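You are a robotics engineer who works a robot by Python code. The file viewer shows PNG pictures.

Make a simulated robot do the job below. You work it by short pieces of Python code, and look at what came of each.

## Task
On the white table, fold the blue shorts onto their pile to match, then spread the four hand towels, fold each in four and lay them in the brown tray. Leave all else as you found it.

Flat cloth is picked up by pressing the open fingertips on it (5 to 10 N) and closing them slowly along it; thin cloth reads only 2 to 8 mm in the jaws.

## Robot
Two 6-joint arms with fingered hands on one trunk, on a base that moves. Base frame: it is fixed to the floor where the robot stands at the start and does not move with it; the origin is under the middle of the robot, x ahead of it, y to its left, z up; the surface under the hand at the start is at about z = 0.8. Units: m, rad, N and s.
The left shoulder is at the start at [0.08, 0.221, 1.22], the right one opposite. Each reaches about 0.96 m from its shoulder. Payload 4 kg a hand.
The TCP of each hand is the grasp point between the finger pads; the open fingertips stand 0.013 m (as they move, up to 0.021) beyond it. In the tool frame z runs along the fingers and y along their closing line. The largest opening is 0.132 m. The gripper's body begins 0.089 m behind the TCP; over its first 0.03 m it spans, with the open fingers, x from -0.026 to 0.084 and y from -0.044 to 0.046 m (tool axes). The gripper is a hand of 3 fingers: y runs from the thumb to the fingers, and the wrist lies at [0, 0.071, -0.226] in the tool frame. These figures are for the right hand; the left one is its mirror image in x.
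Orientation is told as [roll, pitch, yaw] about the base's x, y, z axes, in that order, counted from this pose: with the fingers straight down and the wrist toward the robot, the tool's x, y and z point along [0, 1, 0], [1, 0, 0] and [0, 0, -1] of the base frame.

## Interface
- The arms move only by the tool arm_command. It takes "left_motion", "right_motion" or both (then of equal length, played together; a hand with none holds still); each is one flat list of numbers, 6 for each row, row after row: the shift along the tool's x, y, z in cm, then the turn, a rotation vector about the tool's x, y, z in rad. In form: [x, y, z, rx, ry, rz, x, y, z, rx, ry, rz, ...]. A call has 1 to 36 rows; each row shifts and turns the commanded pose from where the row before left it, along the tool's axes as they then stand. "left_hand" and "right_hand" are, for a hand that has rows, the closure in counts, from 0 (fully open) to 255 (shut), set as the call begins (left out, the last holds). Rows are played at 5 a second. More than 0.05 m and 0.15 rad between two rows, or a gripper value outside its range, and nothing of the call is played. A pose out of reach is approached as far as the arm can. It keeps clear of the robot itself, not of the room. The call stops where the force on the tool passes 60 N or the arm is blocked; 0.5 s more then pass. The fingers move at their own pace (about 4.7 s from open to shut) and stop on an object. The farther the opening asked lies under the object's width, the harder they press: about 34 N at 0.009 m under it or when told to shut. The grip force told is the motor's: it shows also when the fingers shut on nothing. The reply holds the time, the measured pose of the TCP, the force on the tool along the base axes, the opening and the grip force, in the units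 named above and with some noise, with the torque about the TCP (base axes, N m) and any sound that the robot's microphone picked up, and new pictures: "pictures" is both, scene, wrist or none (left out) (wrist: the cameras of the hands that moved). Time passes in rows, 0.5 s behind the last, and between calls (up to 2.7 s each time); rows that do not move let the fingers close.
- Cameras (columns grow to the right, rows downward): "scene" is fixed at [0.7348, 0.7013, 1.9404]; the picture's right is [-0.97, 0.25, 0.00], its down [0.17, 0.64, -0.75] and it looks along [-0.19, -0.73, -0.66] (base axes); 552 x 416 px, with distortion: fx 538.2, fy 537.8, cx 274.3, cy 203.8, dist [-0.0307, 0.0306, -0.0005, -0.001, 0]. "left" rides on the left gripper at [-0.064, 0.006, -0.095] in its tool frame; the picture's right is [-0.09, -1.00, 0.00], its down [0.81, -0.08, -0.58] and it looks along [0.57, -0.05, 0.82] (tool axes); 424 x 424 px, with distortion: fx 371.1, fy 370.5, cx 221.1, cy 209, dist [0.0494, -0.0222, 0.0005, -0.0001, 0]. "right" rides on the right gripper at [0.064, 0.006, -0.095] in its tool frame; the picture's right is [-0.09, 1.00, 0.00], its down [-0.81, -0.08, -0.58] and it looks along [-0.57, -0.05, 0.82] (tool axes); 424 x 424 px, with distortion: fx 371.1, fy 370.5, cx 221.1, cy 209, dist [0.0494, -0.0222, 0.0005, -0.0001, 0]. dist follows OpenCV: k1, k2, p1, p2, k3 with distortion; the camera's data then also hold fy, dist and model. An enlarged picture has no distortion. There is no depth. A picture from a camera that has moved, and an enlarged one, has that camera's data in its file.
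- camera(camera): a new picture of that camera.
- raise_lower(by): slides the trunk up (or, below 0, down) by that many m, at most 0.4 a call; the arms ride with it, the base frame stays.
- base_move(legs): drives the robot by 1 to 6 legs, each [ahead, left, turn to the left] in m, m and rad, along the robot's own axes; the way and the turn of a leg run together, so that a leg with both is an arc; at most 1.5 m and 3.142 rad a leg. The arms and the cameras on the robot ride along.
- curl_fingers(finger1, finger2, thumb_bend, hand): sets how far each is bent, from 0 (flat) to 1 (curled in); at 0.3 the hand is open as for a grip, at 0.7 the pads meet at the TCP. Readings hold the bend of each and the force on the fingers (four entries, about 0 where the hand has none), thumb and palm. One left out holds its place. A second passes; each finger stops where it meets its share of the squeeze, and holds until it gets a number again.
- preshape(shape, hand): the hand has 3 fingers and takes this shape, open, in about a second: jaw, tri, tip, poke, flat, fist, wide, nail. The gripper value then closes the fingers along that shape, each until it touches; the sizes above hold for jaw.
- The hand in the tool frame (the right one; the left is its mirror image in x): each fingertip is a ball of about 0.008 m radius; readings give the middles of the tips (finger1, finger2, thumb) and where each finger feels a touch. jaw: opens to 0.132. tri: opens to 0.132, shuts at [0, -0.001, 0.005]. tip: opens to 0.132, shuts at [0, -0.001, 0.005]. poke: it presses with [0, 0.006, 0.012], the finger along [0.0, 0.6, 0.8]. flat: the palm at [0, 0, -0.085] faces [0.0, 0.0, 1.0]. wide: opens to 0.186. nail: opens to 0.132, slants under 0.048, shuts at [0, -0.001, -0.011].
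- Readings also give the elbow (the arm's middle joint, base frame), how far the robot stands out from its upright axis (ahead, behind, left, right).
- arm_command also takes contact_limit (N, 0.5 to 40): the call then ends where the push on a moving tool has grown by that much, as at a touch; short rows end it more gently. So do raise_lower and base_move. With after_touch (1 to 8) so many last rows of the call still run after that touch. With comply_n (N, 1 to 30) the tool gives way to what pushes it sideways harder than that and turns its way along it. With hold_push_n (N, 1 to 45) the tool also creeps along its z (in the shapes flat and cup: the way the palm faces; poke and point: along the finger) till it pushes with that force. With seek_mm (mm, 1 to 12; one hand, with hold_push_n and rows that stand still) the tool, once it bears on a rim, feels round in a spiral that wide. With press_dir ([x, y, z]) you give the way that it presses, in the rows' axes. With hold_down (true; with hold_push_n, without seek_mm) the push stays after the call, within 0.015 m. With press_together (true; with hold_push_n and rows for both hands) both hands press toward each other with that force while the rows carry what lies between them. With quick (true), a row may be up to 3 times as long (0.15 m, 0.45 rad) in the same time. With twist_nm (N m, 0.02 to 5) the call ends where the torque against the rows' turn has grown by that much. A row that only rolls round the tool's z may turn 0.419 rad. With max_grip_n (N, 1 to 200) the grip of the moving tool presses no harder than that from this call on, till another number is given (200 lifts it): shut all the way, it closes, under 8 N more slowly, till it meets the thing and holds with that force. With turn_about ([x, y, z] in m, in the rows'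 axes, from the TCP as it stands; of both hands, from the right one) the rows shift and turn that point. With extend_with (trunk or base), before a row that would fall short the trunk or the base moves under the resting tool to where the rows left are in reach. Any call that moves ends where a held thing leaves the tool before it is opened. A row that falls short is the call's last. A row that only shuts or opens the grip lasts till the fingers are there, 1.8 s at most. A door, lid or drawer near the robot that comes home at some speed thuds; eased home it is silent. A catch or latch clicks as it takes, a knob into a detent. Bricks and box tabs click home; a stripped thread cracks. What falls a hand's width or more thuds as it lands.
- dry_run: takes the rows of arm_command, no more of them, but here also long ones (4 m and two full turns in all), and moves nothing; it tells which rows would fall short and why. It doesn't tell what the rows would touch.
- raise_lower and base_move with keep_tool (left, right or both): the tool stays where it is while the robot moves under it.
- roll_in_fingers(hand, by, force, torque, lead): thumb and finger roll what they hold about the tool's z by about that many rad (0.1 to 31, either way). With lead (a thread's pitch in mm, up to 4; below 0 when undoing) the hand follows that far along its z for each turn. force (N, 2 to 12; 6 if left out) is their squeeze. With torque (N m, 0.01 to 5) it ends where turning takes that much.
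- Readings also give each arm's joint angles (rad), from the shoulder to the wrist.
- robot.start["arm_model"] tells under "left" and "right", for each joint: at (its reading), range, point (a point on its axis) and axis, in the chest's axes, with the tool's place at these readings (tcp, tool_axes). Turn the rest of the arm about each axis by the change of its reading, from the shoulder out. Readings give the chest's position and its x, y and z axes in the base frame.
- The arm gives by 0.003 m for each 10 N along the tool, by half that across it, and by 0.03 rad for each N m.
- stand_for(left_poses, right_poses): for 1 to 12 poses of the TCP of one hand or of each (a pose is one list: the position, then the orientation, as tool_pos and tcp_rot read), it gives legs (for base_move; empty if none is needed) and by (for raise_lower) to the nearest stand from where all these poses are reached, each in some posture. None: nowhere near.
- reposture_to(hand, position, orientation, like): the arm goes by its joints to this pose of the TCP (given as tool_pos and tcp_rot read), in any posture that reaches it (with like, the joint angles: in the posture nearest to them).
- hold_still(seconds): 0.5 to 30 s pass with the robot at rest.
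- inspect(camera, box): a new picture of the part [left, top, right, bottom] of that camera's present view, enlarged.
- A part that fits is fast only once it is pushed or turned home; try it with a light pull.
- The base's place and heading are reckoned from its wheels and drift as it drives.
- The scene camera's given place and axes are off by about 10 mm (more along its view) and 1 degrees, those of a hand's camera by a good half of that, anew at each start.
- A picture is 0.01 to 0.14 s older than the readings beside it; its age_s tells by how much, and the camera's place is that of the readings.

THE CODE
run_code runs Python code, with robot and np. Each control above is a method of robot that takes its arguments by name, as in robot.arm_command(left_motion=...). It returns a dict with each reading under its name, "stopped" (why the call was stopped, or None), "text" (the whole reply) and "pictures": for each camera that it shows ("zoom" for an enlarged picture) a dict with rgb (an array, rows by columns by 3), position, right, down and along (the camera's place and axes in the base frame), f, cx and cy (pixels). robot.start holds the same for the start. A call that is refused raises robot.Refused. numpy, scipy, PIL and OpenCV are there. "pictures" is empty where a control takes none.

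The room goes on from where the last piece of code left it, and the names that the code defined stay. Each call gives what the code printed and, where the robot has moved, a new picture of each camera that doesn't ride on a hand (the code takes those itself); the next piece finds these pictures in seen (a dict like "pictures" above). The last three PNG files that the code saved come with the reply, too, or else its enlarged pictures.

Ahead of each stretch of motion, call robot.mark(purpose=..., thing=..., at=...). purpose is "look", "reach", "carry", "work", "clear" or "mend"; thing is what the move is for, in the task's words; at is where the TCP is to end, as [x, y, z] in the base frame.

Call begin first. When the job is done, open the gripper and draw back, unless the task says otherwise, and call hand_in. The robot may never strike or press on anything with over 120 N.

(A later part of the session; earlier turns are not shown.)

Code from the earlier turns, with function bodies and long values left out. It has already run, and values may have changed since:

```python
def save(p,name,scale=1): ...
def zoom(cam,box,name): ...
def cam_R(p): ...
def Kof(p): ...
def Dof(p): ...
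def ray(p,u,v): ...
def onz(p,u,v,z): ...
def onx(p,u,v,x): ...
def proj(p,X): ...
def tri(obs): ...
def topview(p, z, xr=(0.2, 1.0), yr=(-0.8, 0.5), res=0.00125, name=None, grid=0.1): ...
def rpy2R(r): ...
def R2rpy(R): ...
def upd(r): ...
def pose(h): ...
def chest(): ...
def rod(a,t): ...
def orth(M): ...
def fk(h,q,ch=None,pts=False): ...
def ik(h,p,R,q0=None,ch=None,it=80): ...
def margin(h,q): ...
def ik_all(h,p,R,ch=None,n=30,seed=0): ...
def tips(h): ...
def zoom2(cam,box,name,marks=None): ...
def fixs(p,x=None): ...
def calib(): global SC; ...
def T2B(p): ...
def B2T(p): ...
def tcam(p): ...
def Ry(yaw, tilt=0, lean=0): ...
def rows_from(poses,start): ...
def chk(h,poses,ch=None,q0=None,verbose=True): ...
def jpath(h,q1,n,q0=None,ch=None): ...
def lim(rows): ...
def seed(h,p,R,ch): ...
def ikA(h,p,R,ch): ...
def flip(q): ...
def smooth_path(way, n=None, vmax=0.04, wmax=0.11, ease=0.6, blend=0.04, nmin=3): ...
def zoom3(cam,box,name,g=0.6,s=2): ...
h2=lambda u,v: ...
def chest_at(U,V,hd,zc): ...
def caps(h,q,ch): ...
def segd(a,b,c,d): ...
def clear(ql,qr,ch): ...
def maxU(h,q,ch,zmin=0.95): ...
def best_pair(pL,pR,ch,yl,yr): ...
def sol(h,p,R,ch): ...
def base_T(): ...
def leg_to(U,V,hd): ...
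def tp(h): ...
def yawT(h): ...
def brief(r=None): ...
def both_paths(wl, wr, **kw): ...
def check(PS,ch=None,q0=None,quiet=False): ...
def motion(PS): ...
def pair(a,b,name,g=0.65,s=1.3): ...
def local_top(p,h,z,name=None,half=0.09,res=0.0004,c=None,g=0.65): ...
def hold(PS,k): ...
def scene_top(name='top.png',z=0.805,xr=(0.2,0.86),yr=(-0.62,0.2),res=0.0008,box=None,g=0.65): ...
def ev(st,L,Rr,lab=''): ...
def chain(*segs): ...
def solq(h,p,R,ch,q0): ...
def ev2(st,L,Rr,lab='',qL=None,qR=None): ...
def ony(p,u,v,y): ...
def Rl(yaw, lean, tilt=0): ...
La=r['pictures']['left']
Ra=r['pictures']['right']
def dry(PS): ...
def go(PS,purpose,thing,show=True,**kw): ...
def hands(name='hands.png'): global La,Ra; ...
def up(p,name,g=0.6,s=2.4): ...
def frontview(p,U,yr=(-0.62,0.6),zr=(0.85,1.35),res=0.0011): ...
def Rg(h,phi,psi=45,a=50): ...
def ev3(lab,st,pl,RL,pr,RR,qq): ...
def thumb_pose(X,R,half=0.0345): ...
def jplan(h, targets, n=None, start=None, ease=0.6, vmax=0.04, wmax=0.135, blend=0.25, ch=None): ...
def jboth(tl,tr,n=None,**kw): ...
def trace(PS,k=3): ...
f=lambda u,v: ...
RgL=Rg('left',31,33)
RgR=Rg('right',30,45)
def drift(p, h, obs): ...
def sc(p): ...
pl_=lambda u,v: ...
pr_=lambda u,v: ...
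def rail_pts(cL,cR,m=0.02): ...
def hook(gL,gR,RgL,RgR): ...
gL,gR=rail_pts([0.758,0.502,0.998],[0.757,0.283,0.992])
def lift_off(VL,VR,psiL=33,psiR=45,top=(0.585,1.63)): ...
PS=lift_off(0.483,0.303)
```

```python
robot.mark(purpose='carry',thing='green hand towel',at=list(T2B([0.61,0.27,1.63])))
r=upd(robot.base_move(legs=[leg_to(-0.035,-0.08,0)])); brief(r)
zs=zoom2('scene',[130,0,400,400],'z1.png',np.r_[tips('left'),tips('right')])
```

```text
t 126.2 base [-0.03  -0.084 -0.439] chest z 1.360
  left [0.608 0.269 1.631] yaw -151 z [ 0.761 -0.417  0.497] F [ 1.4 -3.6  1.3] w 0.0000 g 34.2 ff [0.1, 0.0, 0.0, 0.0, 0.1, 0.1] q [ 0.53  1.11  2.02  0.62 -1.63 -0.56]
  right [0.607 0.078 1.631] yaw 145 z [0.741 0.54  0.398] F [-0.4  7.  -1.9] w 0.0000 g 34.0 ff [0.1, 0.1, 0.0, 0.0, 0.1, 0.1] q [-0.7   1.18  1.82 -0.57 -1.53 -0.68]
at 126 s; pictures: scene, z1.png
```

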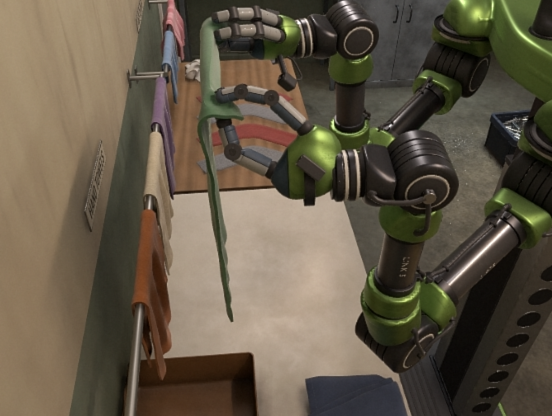

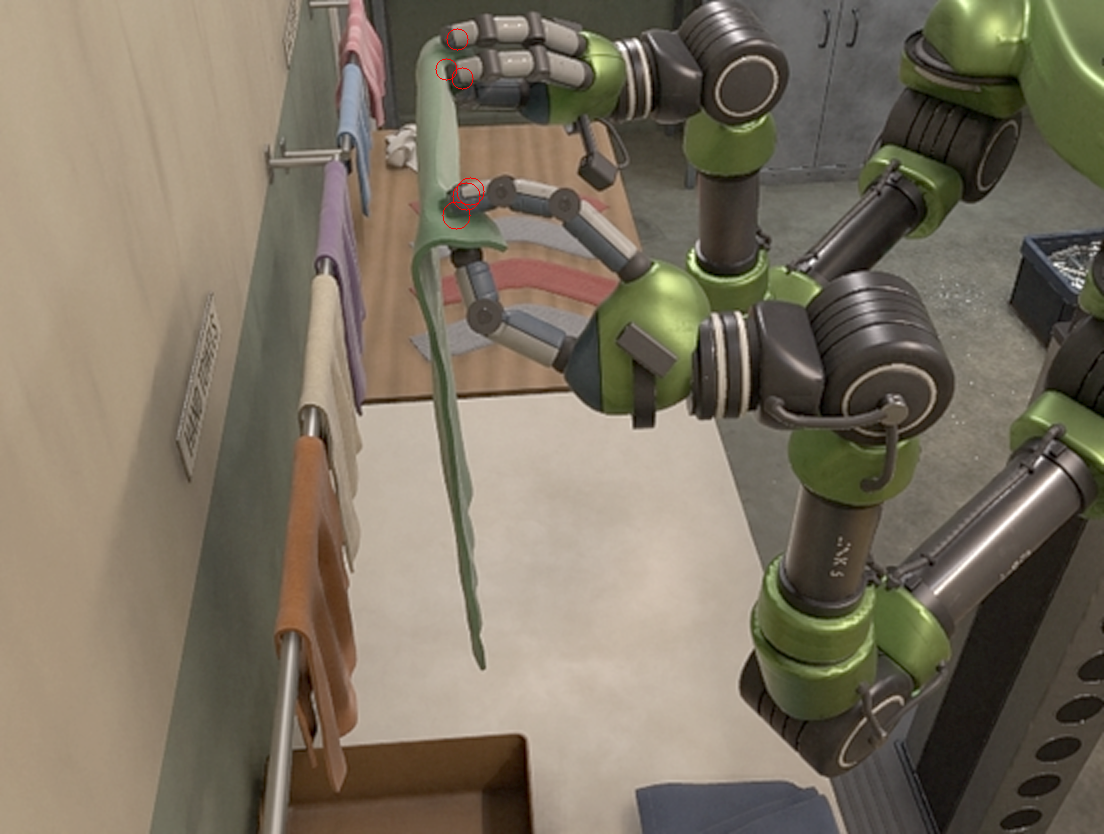

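```python
zt=tcam(fixs(zs))
print([ony(zt,*h2(484,668),V) for V in(0.28,0.29,0.30)])
def gp(c,half,W,psiL=None,psiR=45):
    return ([([u,c+half,z],Rg('left',ph,psiL or 45)) for u,z,ph in W],[([u,c-half,z],Rg('right',ph,psiR)) for u,z,ph in W])
c=-0.085; half=0.092
PS1=chain(([([0.66,c+0.10+half,1.43],Rg('left',28,36)),([0.695,c+half,1.27],Rg('left',42,38))],[([0.66,c+0.10-half,1.43],Rg('right',28,45)),([0.695,c-half,1.27],Rg('right',42,45))],dict(vmax=0.028,ease=0.9,blend=0.06)))
q=check(PS1); print(dry(PS1))
```

```text
[array([0.618, 0.28 , 1.235]), array([0.618, 0.29 , 1.249]), array([0.618, 0.3  , 1.262])]
left n 22 err 0.0002 margin 0.29 dq 0.05 maxU 0.717 elbow 1.06 [-0.124  0.538  2.055 -0.    -1.614 -0.587]
right n 22 err 0.0002 margin 0.33 dq 0.05 maxU 0.718 elbow 1.06 [-0.08   0.562  2.035  0.062 -1.631 -0.727]
clearance min 0.124 at 21, end 0.124
True
at 128 s; pictures: scene
```

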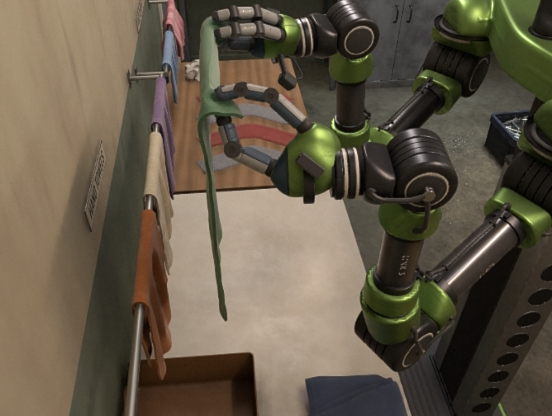

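```python
PS1=chain(([([0.65,c+0.09+half,1.40],Rg('left',28,33)),([0.675,c+half,1.225],Rg('left',42,33))],[([0.65,c+0.09-half,1.40],Rg('right',28,45)),([0.675,c-half,1.225],Rg('right',42,45))],dict(vmax=0.028,ease=0.9,blend=0.06)))
q=check(PS1)
r=go(PS1,'carry','green hand towel')
zs=zoom3('scene',[130,100,330,340],'z1.png')
```

```text
left n 23 err 0.0002 margin 0.31 dq 0.05 maxU 0.697 elbow 1.03 [-0.153  0.391  2.111 -0.037 -1.515 -0.484]
right n 23 err 0.0002 margin 0.35 dq 0.05 maxU 0.698 elbow 1.04 [-0.084  0.431  2.087  0.059 -1.552 -0.73 ]
clearance min 0.123 at 22, end 0.123
t 134.0 base [-0.03  -0.084 -0.439] chest z 1.360
  left [0.675 0.005 1.224] yaw -121 z [ 0.905 -0.422  0.048] F [ 0.6 -0.   0.7] w 0.0000 g 33.9 ff [0.0, 0.0, 0.0, 0.0, 0.0, 0.0] q [-0.15  0.38  2.12 -0.03 -1.52 -0.49]
  right [ 0.675 -0.179  1.225] yaw 121 z [ 0.838  0.545 -0.026] F [-0.5  2.1 -1.2] w 0.0000 g 34.3 ff [0.0, 0.0, 0.0, 0.1, 0.1, 0.0] q [-0.09  0.43  2.1   0.06 -1.56 -0.73]
at 134 s; pictures: scene, hands.png, z1.png
```

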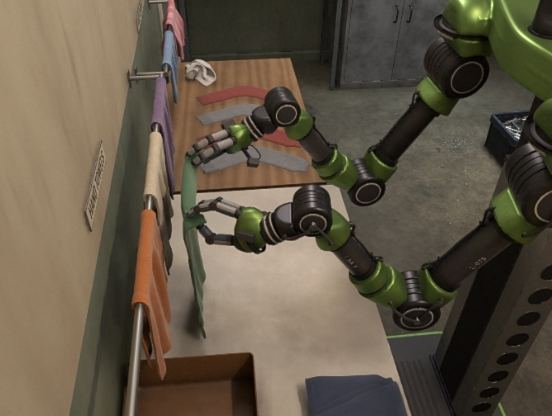

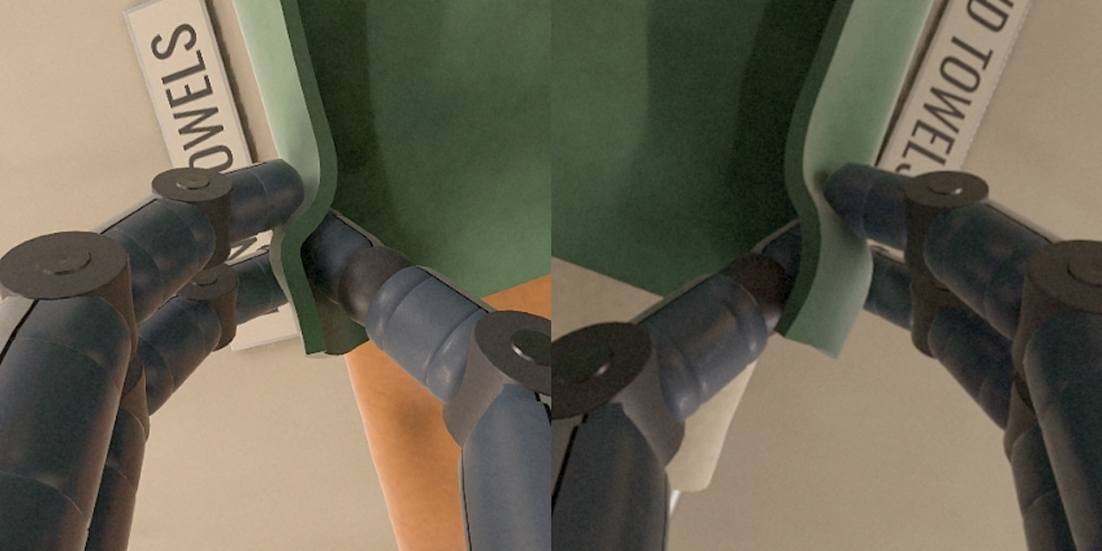

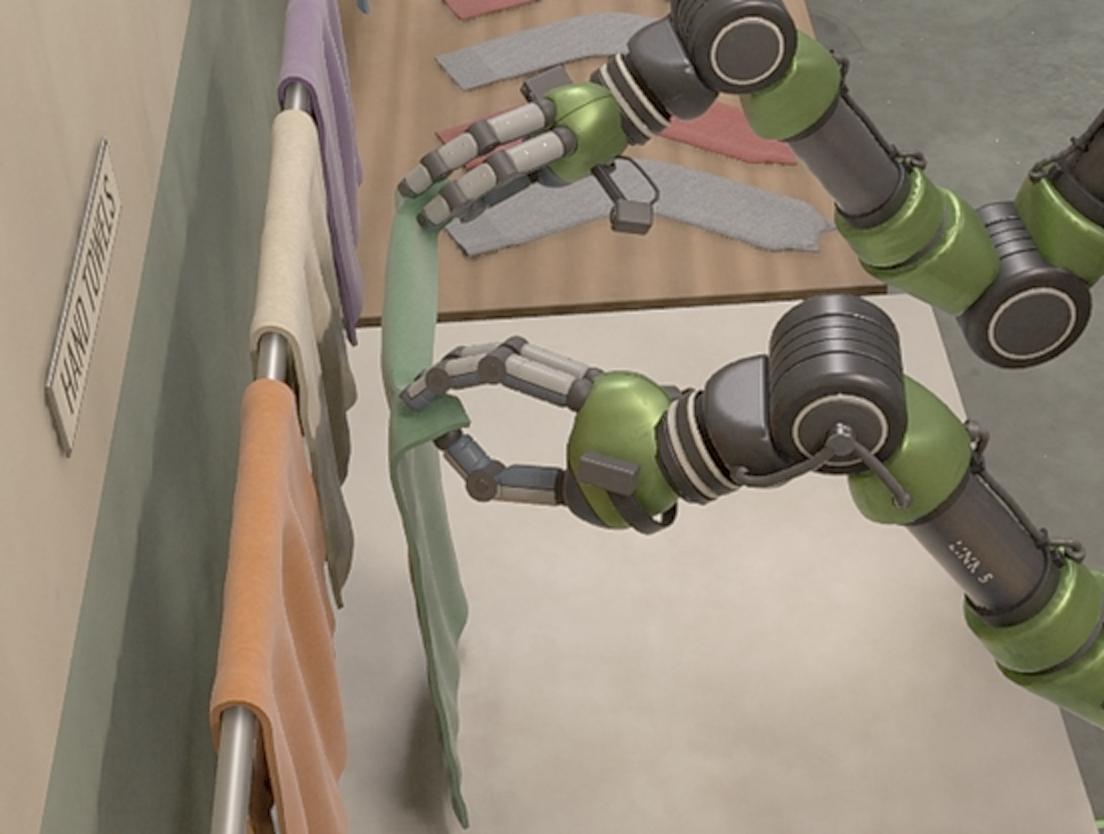

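```python
print(ony(tcam(zs),*h2(464,826),0.025))
Wlay=[(0.655,1.185,44),(0.60,1.14,50),(0.45,1.0,66),(0.31,0.872,80),(0.245,0.826,88),(0.224,0.812,90)]
wl,wr=gp(c,half,Wlay,33,45)
PS=chain((wl,wr,dict(vmax=0.024,ease=0.7,blend=0.02))); q=check(PS)
r=go(PS,'work','green hand towel')
zt=scene_top('top0.png',z=0.805,xr=(0.16,0.80),yr=(-0.3,0.15),res=0.0007)
```

```text
[0.688 0.025 0.834]
left n 32 err 0.0002 margin 0.12 dq 0.06 maxU 0.693 elbow 0.98 [-0.711 -0.812  2.309 -0.025 -1.324  0.142]
right n 32 err 0.0002 margin 0.13 dq 0.06 maxU 0.695 elbow 0.98 [-0.408 -0.802  2.306  0.067 -1.341 -0.39 ]
clearance min 0.123 at 18, end 0.123
t 141.4 base [-0.03  -0.084 -0.439] chest z 1.360
  left [0.222 0.005 0.816] yaw -33 z [ 0.647 -0.419 -0.637] F [ 1.8 -0.6  6.7] w 0.0000 g 34.1 ff [0.1, 0.1, 0.0, 0.0, 6.7, 0.0] q [-0.74 -0.82  2.32 -0.03 -1.32  0.17]
  right [ 0.223 -0.177  0.814] yaw 45 z [ 0.546  0.538 -0.643] F [1.  0.1 3. ] w 0.0000 g 33.9 ff [0.1, 0.0, 0.0, 0.0, 4.4, 0.1] q [-0.43 -0.8   2.31  0.06 -1.34 -0.36]
at 141 s; pictures: scene, hands.png, top0.png
```

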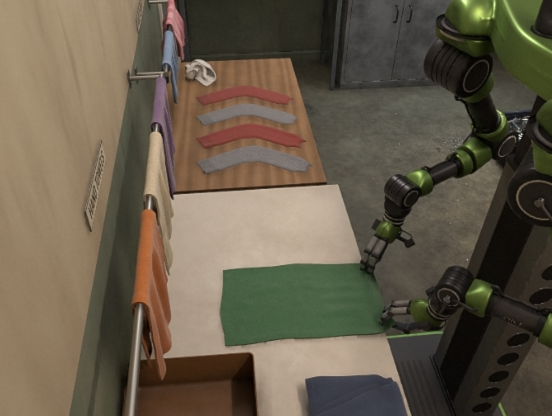

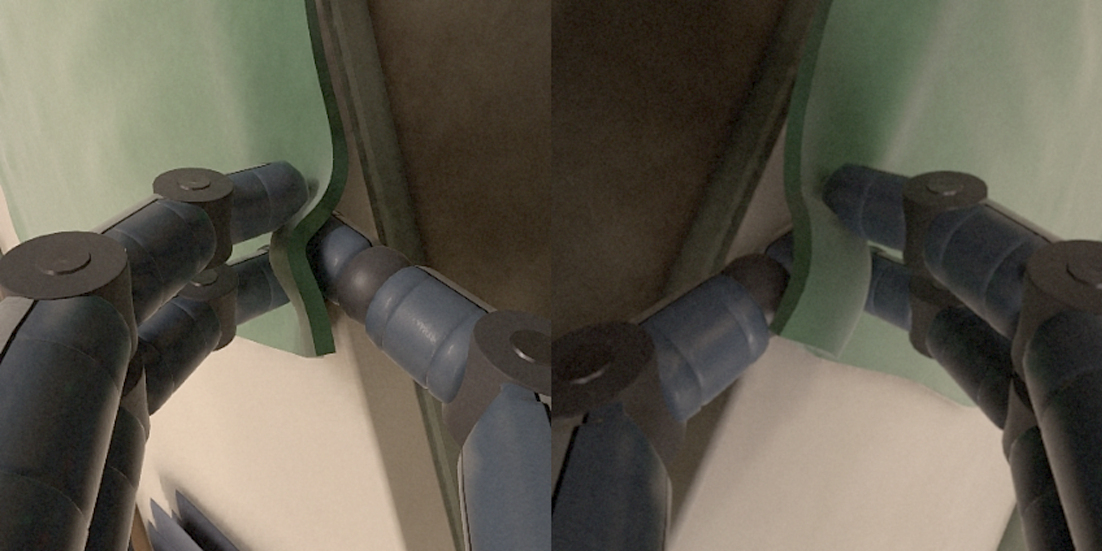

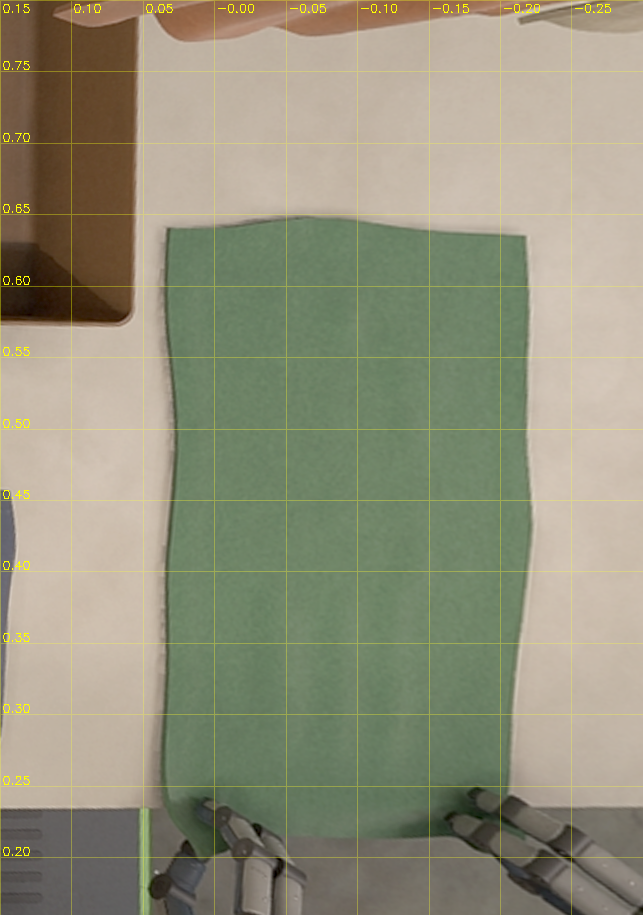

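```python
pL=tp('left');pR=tp('right')
PS=chain(([([0.220,pL[1],0.816],Rg('left',90,33))],[([0.220,pR[1],0.816],Rg('right',90,45))],dict(n=7,ease=0.0)))
r=go(PS,'work','green hand towel',left_hand=180,right_hand=180)
zt=scene_top('top0.png',z=0.805,xr=(0.16,0.80),yr=(-0.3,0.15),res=0.0007)
```

```text
t 144.4 base [-0.03  -0.084 -0.439] chest z 1.360
  left [0.221 0.005 0.813] yaw -33 z [ 0.639 -0.412 -0.649] F [ 0.3 -0.7  0.1] w 0.0391 g 0.1 ff [0.0, 0.0, 0.0, 0.1, 0.0, 0.0] q [-0.75 -0.81  2.31 -0.03 -1.34  0.18]
  right [ 0.221 -0.176  0.815] yaw 45 z [ 0.544  0.537 -0.644] F [ 0.4 -0.  -0.1] w 0.0391 g 0.1 ff [0.0, 0.0, 0.0, 0.1, 0.0, 0.0] q [-0.44 -0.81  2.32  0.06 -1.34 -0.35]
at 144 s; pictures: scene, hands.png, top0.png
```

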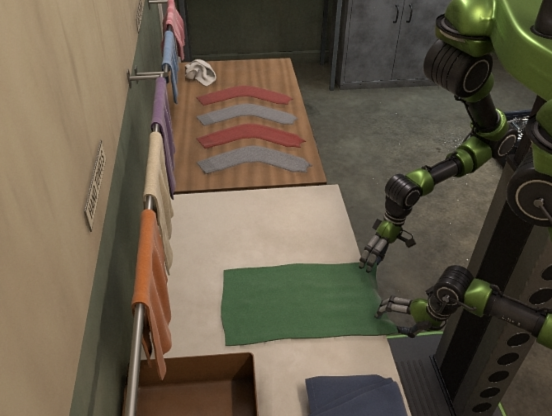

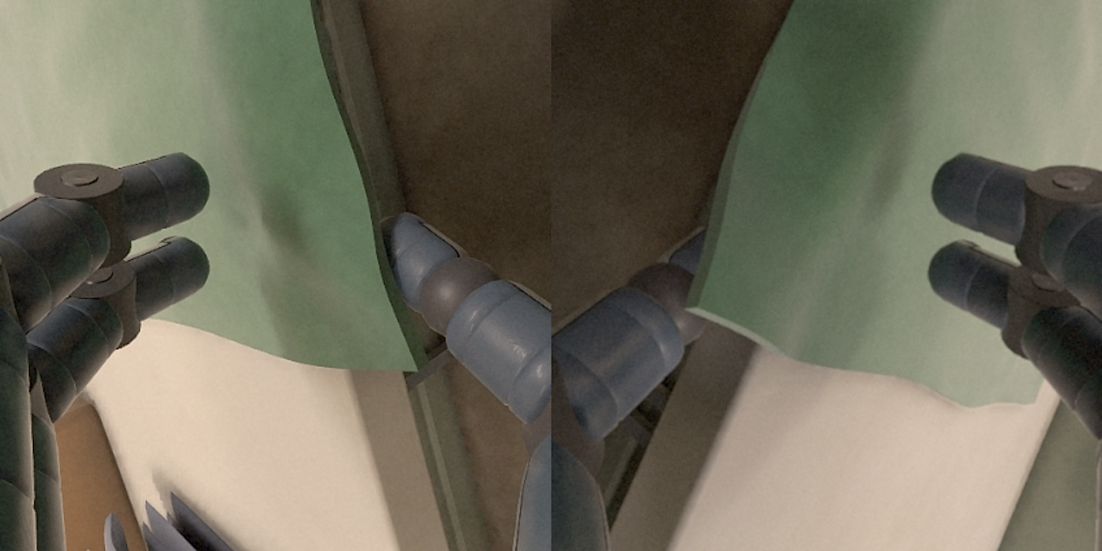

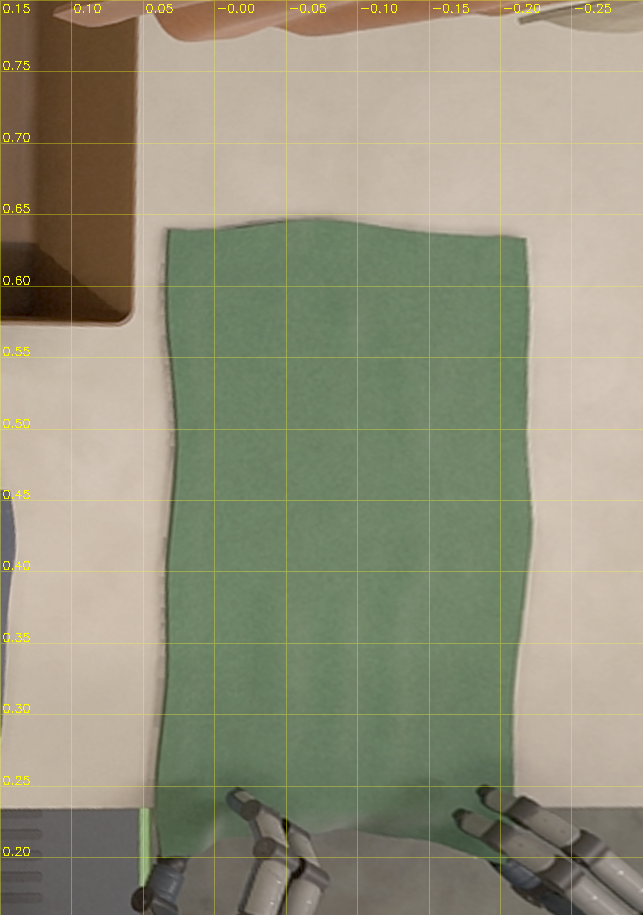

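```python
PS=chain(([([0.219,pL[1]+0.006,0.819],Rg('left',90,33))],[([0.219,pR[1]-0.005,0.819],Rg('right',90,45))],dict(n=7,ease=0.0)))
r=go(PS,'work','green hand towel',left_hand=255,right_hand=255)
```

```text
t 146.4 base [-0.03  -0.084 -0.439] chest z 1.360
  left [0.219 0.011 0.819] yaw -33 z [ 0.645 -0.413 -0.643] F [ 0.6 -0.7  0.2] w 0.0000 g 30.2 ff [0.0, 0.1, 0.0, 0.0, 0.0, 0.0] q [-0.72 -0.83  2.34 -0.03 -1.33  0.16]
  right [ 0.219 -0.182  0.819] yaw 45 z [ 0.539  0.543 -0.644] F [ 0.8  0.7 -0.3] w 0.0000 g 29.5 ff [0.1, 0.0, 0.0, 0.0, 0.0, 0.1] q [-0.37 -0.82  2.33  0.08 -1.36 -0.43]
at 146 s; pictures: scene, hands.png
```

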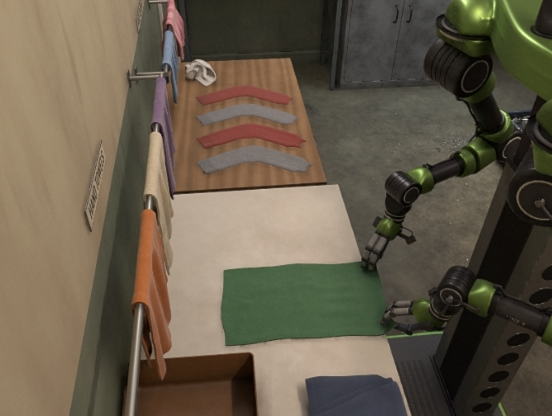

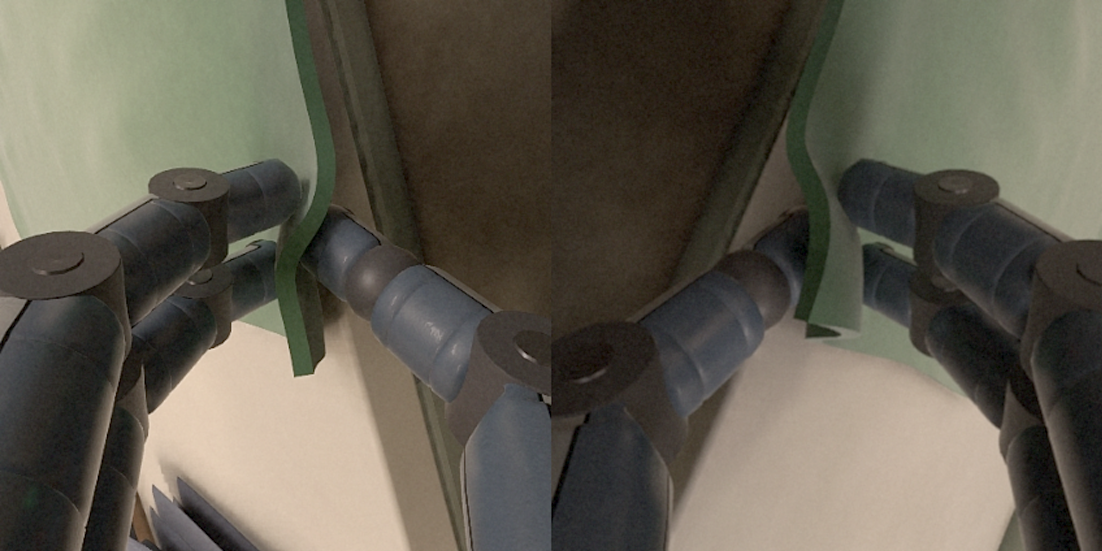

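```python
def fold_path(U0,Uend,V0L,V0R,dV,psiL=33,psiR=45,H=0.15):
    Um=(U0+Uend+0.04)/2
    W=[(U0+0.03,0.875,86,0.1),(Um-0.08,0.803+H-0.01,82,0.3),(Um,0.803+H,84,0.5),(Um+0.09,0.803+H*0.72,96,0.8),(Uend,0.838,110,1.0)]
    return chain(([([u,V0L+dV*s,z],Rg('left',ph,psiL)) for u,z,ph,s in W],[([u,V0R+dV*s,z],Rg('right',ph,psiR)) for u,z,ph,s in W],dict(vmax=0.024,wmax=0.08,ease=0.8,blend=0.03)))
PS=fold_path(0.219,0.580,0.011,-0.182,-0.006); q=check(PS)
r=go(PS,'work','green hand towel')
zs=zoom3('scene',[190,220,400,370],'z1.png')
```

```text
left n 25 err 0.0037 margin 0.00 dq 0.10 maxU 0.602 elbow 0.98 [-0.121  0.354  1.44   0.13  -1.983 -0.395]
right n 25 err 0.0067 margin 0.00 dq 0.10 maxU 0.616 elbow 0.98 [-0.054  0.392  1.365  0.147 -1.975 -0.67 ]
clearance min 0.131 at 0, end 0.132
t 152.4 base [-0.03  -0.084 -0.439] chest z 1.360
  left [0.581 0.003 0.838] yaw -25 z [ 0.381 -0.419 -0.824] F [ 0.6 -2.3  0.5] w 0.0000 g 33.9 ff [0.0, 0.0, 0.0, 0.0, 0.1, 0.0] q [-0.13  0.34  1.46  0.13 -1.99 -0.39]
  right [ 0.581 -0.186  0.837] yaw 34 z [ 0.286  0.543 -0.79 ] F [-0.2  2.8  0.1] w 0.0000 g 33.8 ff [0.0, 0.0, 0.0, 0.0, 0.1, 0.1] q [-0.06  0.38  1.39  0.15 -1.98 -0.67]
at 152 s; pictures: scene, hands.png, z1.png
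```

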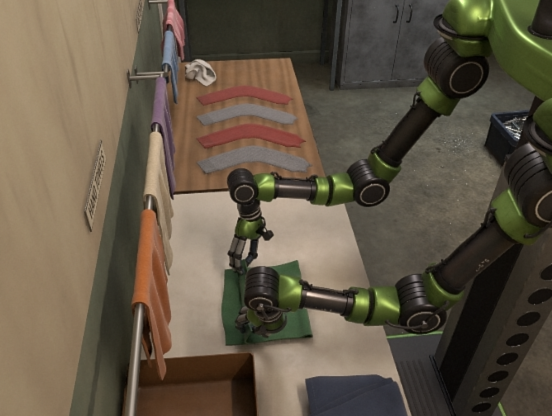

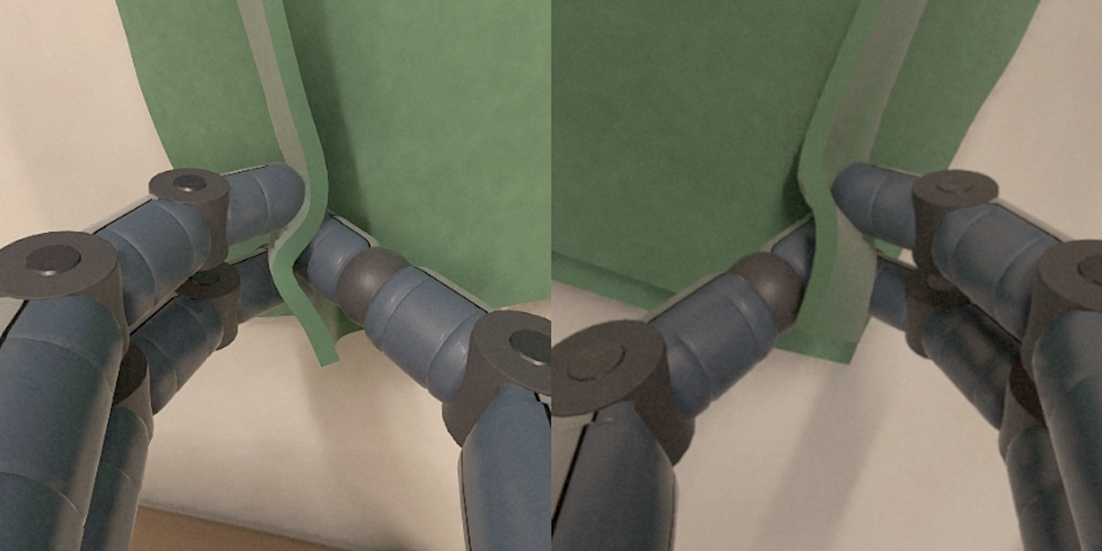

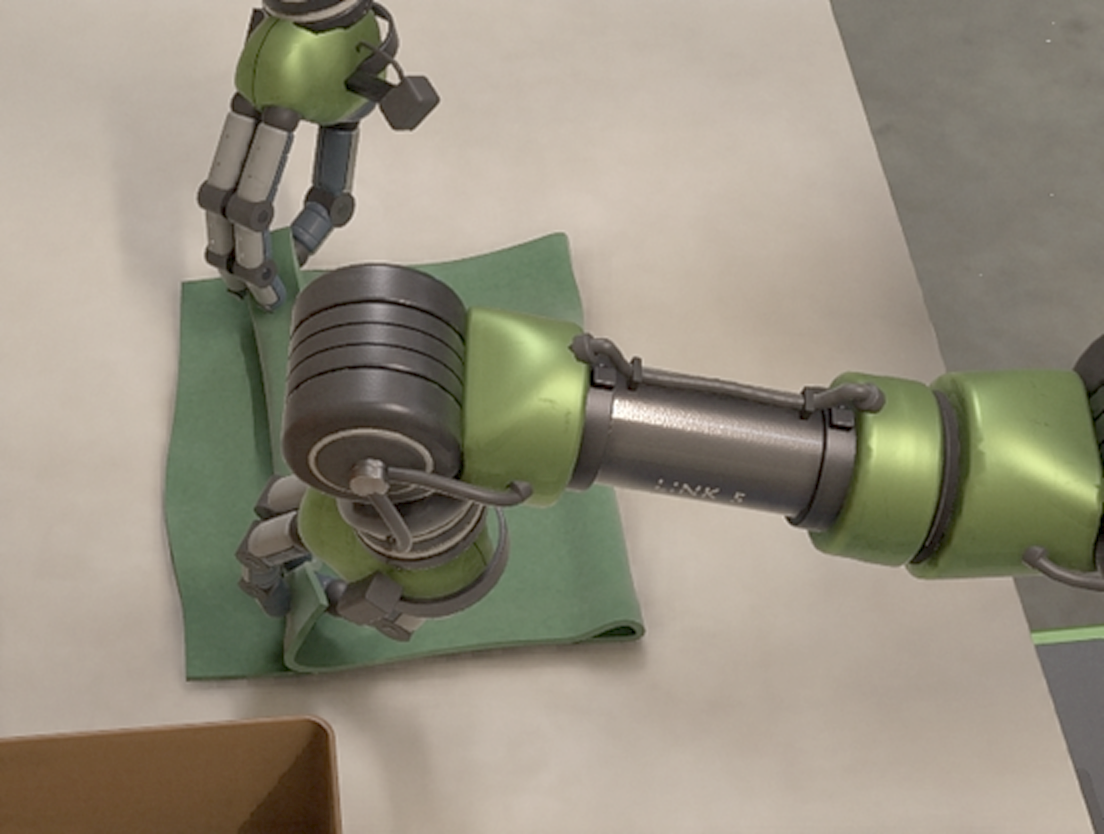

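```python
zt=tcam(zs)
print('crease L',onz(zt,*h2(643,630),0.812),'crease R',onz(zt,*h2(566,236),0.816),'far L',onz(zt,*h2(187,679),0.805),'far R',onz(zt,*h2(181,283),0.805),'curl L',onz(zt,*h2(287,660),0.822))
def iron(U,VL,VR,psiL=33,psiR=45):
    W=[(U+0.016,0.843,106),(U+0.045,0.848,98),(U+0.075,0.858,90)]
    return chain(([([u,VL,z],Rg('left',ph,psiL)) for u,z,ph in W],[([u,VR,z],Rg('right',ph,psiR)) for u,z,ph in W],dict(n=10,ease=0.0,blend=0.01)))
PS=iron(0.581,0.003,-0.186); q=check(PS)
for w,(p,R) in zip(np.linspace(0.012,0.03,10),PS['left']): print(B2T(p+R@[0,-w,0.0045]),end='')
```

```text
crease L [0.421 0.031 0.812] crease R [ 0.422 -0.222  0.816] far L [0.638 0.031 0.805] far R [ 0.631 -0.218  0.805] curl L [0.591 0.037 0.822]
left n 10 err 0.0002 margin 0.05 dq 0.04 maxU 0.624 elbow 1.02 [-0.125  0.348  1.441  0.075 -1.632 -0.438]
right n 10 err 0.0001 margin 0.06 dq 0.04 maxU 0.636 elbow 1.03 [-0.058  0.39   1.378  0.117 -1.637 -0.715]
clearance min 0.128 at 0, end 0.128
[0.582 0.005 0.83 ][0.588 0.006 0.831][0.595 0.007 0.831][0.601 0.007 0.831][0.608 0.008 0.83 ][0.614 0.009 0.83 ][0.621 0.01  0.83 ][0.628 0.01  0.831][0.635 0.011 0.832][0.643 0.012 0.832]
at 152 s; pictures: none, as the robot has not moved
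```

```python
def join(A,B): return {h:A[h]+B[h] for h in A}
def jfrom(PS,tl,tr,n=None,**kw):
    q=check(PS,quiet=True); T={h:t for h,t in(('left',tl),('right',tr)) if t is not None}
    st={h:(PS[h][-1][0],PS[h][-1][1],q[h]) for h in T}
    n=n or min(36-len(PS['left']),max(jplan(h,t,start=st[h],**kw) for h,t in T.items()))
    return join(PS,{h:jplan(h,t,n=n,start=st[h],**kw) for h,t in T.items()})
def lowest(PS,half=0.034):
    for h in PS:
        m=1 if h=='right' else -1
        print(h,'lowest',[round(float(min(B2T(p+R@np.array(t))[2]-rr for t,rr in [([0,-half,0.005],.009),([0.012,half,0.005],.009),([-0.012,half,0.005],.009),([0,-half-0.03,-0.055],.013),([0.012,half+0.03,-0.055],.013),([-0.012,half+0.03,-0.055],.013),([0.064*m,0,-0.095],.022)])),3) for p,R in PS[h][::2]])
cm=-0.09
PS=jfrom(iron(0.581,0.003,-0.186),[([0.645,-0.01,0.895],Rl(30,40)),([0.603,cm,0.865],Ry(95))],[([0.57,-0.17,0.90],Rl(-20,48)),([0.452,cm,0.865],Ry(-92))],wmax=0.15,ease=0.3)
q=check(PS); trace(PS); lowest(PS); print(dry(PS))
```

```text
left n 29 err 0.0002 margin 0.05 dq 0.16 maxU 0.691 elbow 1.02 [-0.274  0.55   1.221  0.646 -1.498  1.978]
right n 29 err 0.0001 margin 0.06 dq 0.18 maxU 0.636 elbow 0.99 [-0.346  0.161  1.799  0.643 -1.642  2.102]
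clearance min 0.006 at 24, end 0.020
left (np.float64(1.128010777873305), np.float64(0.14484680311437162)) [[0.6, 0.0, 0.84], [0.63, 0.0, 0.85], [0.65, 0.0, 0.86], [0.66, -0.0, 0.87], [0.66, -0.0, 0.88], [0.65, -0.01, 0.89], [0.64, -0.02, 0.88], [0.63, -0.04, 0.87], [0.61, -0.07, 0.86]]
right (np.float64(1.65187993349355), np.float64(0.15646957458932376)) [[0.6, -0.19, 0.84], [0.63, -0.19, 0.85], [0.65, -0.19, 0.86], [0.65, -0.18, 0.87], [0.62, -0.17, 0.88], [0.58, -0.17, 0.9], [0.55, -0.16, 0.88], [0.51, -0.14, 0.87], [0.47, -0.11, 0.86]]
left lowest [0.808, 0.811, 0.812, 0.814, 0.818, 0.825, 0.836, 0.846, 0.856, 0.859, 0.856, 0.851, 0.848, 0.849, 0.851]
right lowest [0.807, 0.81, 0.811, 0.814, 0.818, 0.824, 0.834, 0.845, 0.857, 0.86, 0.855, 0.85, 0.847, 0.847, 0.851]
True
at 152 s; pictures: scene
```

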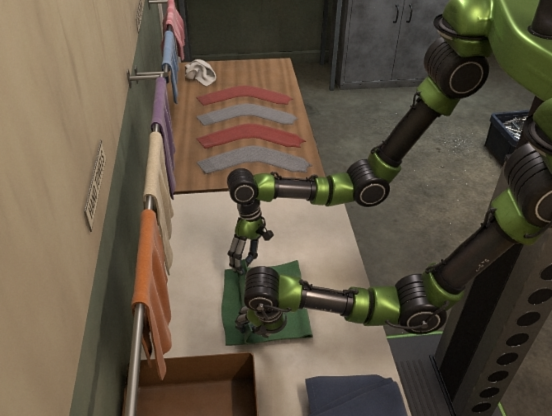

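```python
PS=jfrom(iron(0.581,0.003,-0.186),[([0.65,-0.005,0.895],Rl(30,40)),([0.606,cm,0.865],Ry(95))],[([0.53,-0.19,0.90],Rl(-22,48)),([0.449,cm,0.865],Ry(-92))],n=22,ease=0.3)
q=check(PS); print([lim(v) for v in motion(PS).values()])
r=go(PS,'work','green hand towel',left_hand=158,right_hand=158)
zs=zoom3('scene',[190,220,400,370],'z1.png')
```

```text
left n 32 err 0.0002 margin 0.05 dq 0.13 maxU 0.694 elbow 1.02 [-0.273  0.559  1.205  0.647 -1.494  1.973]
right n 32 err 0.0001 margin 0.06 dq 0.16 maxU 0.636 elbow 0.99 [-0.349  0.154  1.808  0.642 -1.642  2.105]
clearance min 0.022 at 28, end 0.026
[(np.float64(1.0171339826870738), np.float64(0.12498990884129507)), (np.float64(1.9047079526690691), np.float64(0.13505567223059953))]
t 160.2 base [-0.03  -0.084 -0.439] chest z 1.360
  left [ 0.605 -0.089  0.866] yaw 95 z [-0.     0.002 -1.   ] F [1.4 3.9 1.3] w 0.0505 g 0.1 ff [0.1, 0.0, 0.1, 0.1, 0.1, 0.0] q [-0.27  0.55  1.23  0.64 -1.51  1.98]
  right [ 0.448 -0.091  0.866] yaw -92 z [-0.002  0.005 -1.   ] F [-0.  -1.1 -0.5] w 0.0509 g 0.0 ff [0.1, 0.1, 0.1, 0.0, 0.1, 0.1] q [-0.35  0.15  1.82  0.65 -1.65  2.11]
at 160 s; pictures: scene, hands.png, z1.png
```

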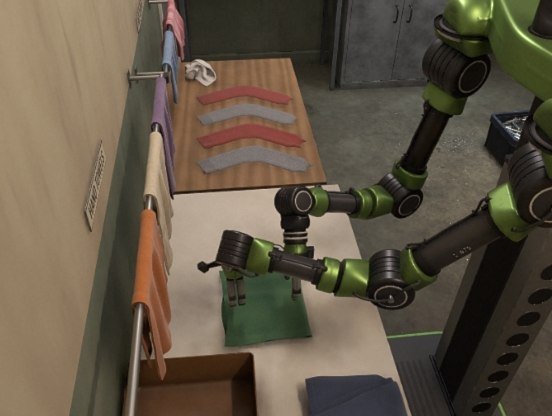

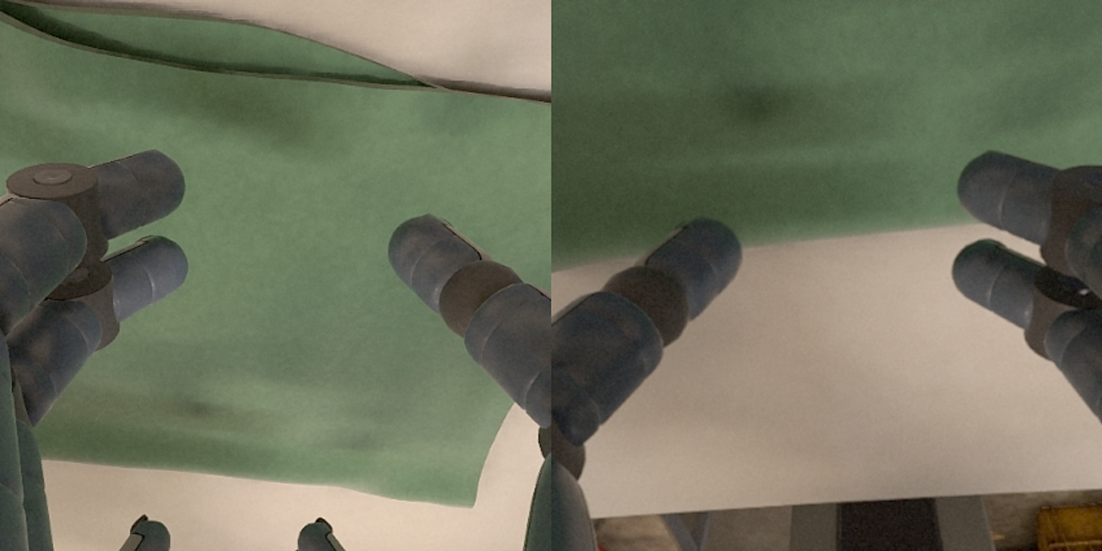

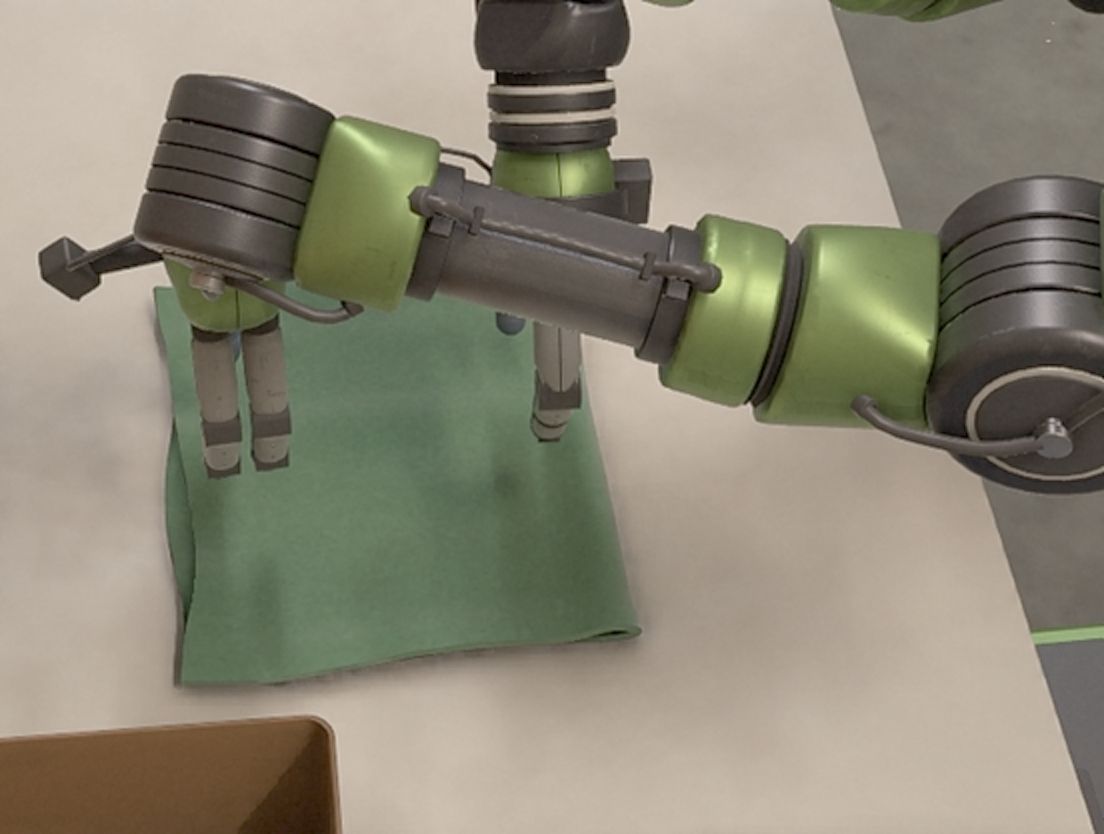

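```python
zt=tcam(zs)
print('L far',onz(zt,*h2(182,682),0.809),'L near',onz(zt,*h2(638,632),0.809),'R far',onz(zt,*h2(154,289),0.809))
print('R near by left cam',onz(tcam(La),*pl_(474,506),0.809),'crease by right cam',onz(tcam(Ra),*pr_(850,235),0.81),'far edge by left cam',onz(tcam(La),*pl_(280,76),0.81))
zq=zoom2('scene',[215,265,320,320],'z1.png',np.r_[tips('left'),tips('right')])
```

```text
L far [0.64  0.035 0.809] L near [0.423 0.03  0.809] R far [ 0.645 -0.212  0.809]
R near by left cam [ 0.424 -0.228  0.809] crease by right cam [ 0.422 -0.091  0.81 ] far edge by left cam [ 0.634 -0.081  0.81 ]
at 160 s; pictures: z1.png
```

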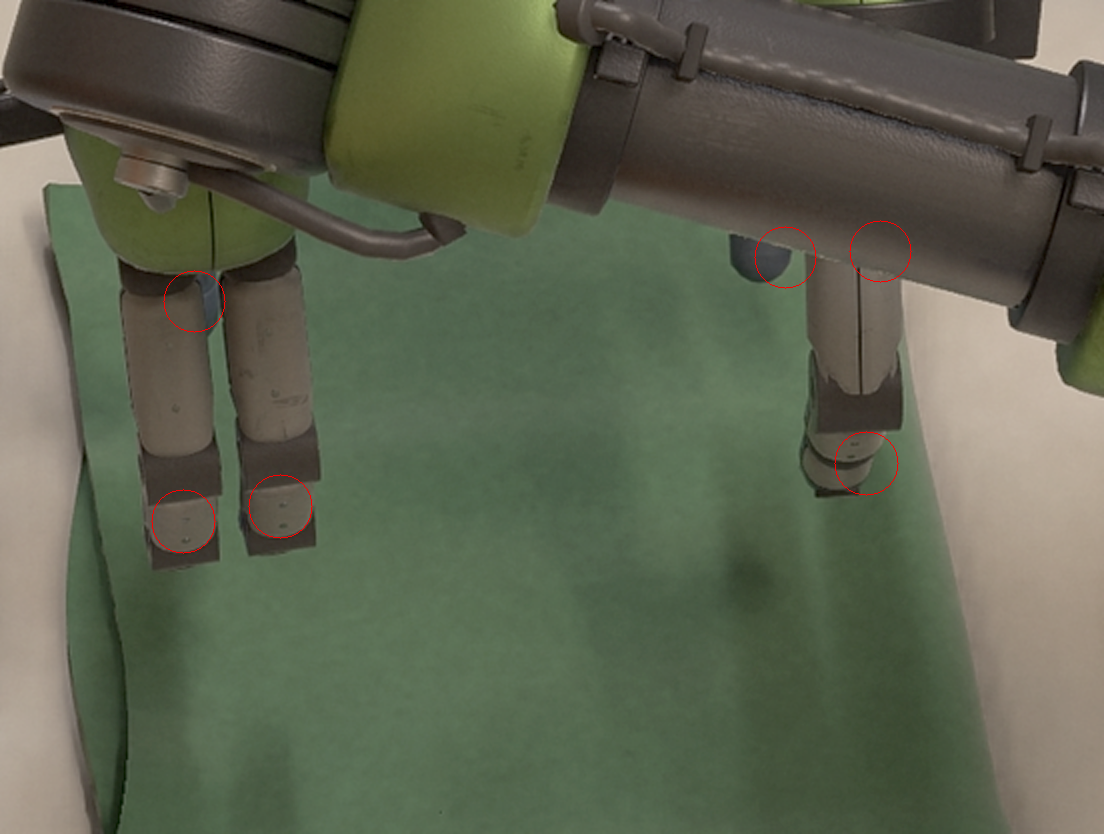

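```python
PS=chain(([([0.605,-0.090,0.8165],Ry(92))],[([0.446,-0.096,0.8140],Ry(-88))],dict(vmax=0.012,ease=0.9)))
q=check(PS)
r=go(PS,'reach','green hand towel')
```

```text
left n 6 err 0.0002 margin 0.51 dq 0.04 maxU 0.693 elbow 1.06 [-0.271  0.566  1.052  0.669 -1.411  1.841]
right n 6 err 0.0001 margin 0.37 dq 0.04 maxU 0.536 elbow 0.99 [-0.334  0.126  1.692  0.663 -1.577  1.954]
clearance min 0.026 at 0, end 0.029
t 162.1 base [-0.03  -0.084 -0.439] chest z 1.360
  left [ 0.605 -0.09   0.82 ] yaw 92 z [ 0.004 -0.002 -1.   ] F [0.6 5.  8.3] w 0.0505 g 0.0 ff [0.0, 0.1, 0.1, 0.0, 0.0, 0.0] q [-0.27  0.56  1.08  0.67 -1.42  1.85]
  right [ 0.446 -0.096  0.817] yaw -88 z [ 0.005 -0.002 -1.   ] F [-0.6 -0.4  8.3] w 0.0509 g 0.0 ff [0.0, 0.0, 0.0, 0.0, 0.1, 0.0] q [-0.34  0.12  1.71  0.66 -1.58  1.96]
at 162 s; pictures: scene, hands.png
```

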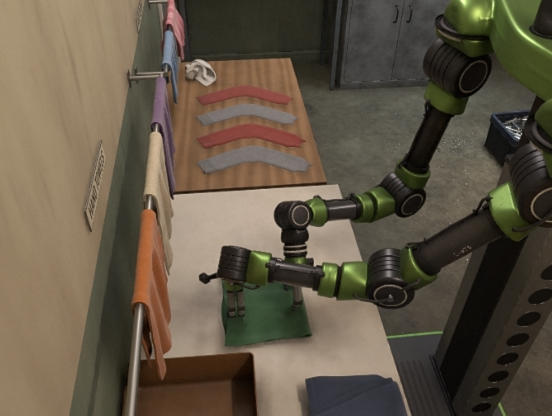

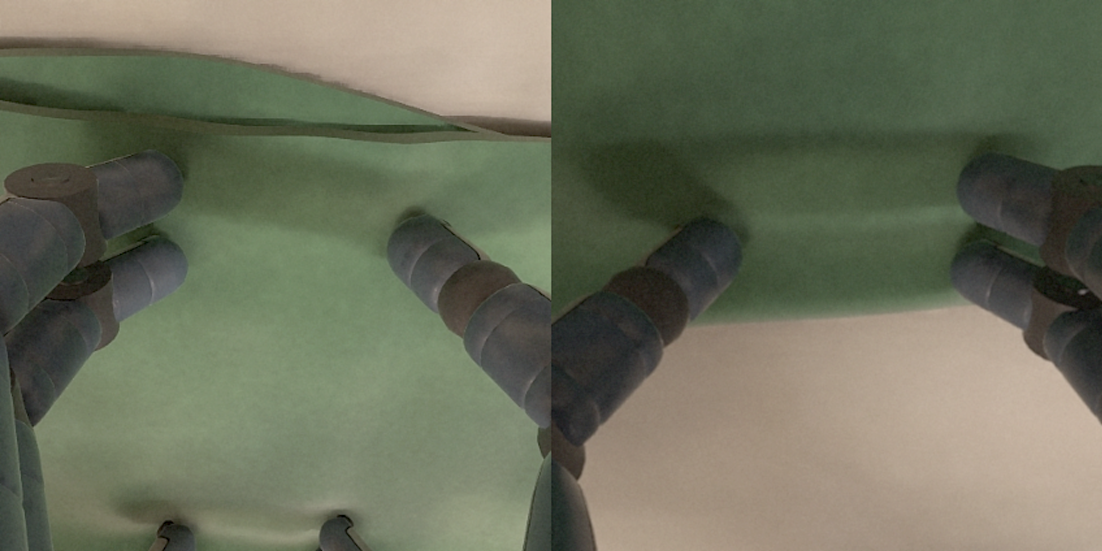

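```python
def pinch(thing):
    robot.mark(purpose='work',thing=thing,at=[float(x) for x in pose('left')[0]])
    m=[0]*6*10
    r=upd(robot.arm_command(left_motion=m,right_motion=m,left_hand=255,right_hand=255,hold_push_n=7)); brief(r); hands()
pinch('green hand towel')
zs=zoom3('scene',[190,220,400,370],'z1.png')
```

```text
t 167.2 base [-0.03  -0.084 -0.439] chest z 1.360
  left [ 0.605 -0.091  0.82 ] yaw 92 z [ 0.004 -0.004 -1.   ] F [0.5 5.1 6.7] w 0.0053 g 34.5 ff [0.0, 0.1, 0.0, 0.0, 0.0, 0.0] q [-0.27  0.56  1.08  0.67 -1.42  1.85]
  right [ 0.447 -0.096  0.816] yaw -88 z [ 0.007 -0.002 -1.   ] F [ 1.6 -0.7  7.7] w 0.0118 g 33.8 ff [0.1, 0.0, 0.0, 0.1, 0.0, 0.1] q [-0.34  0.12  1.71  0.66 -1.57  1.96]
at 168 s; pictures: scene, hands.png, z1.png
```

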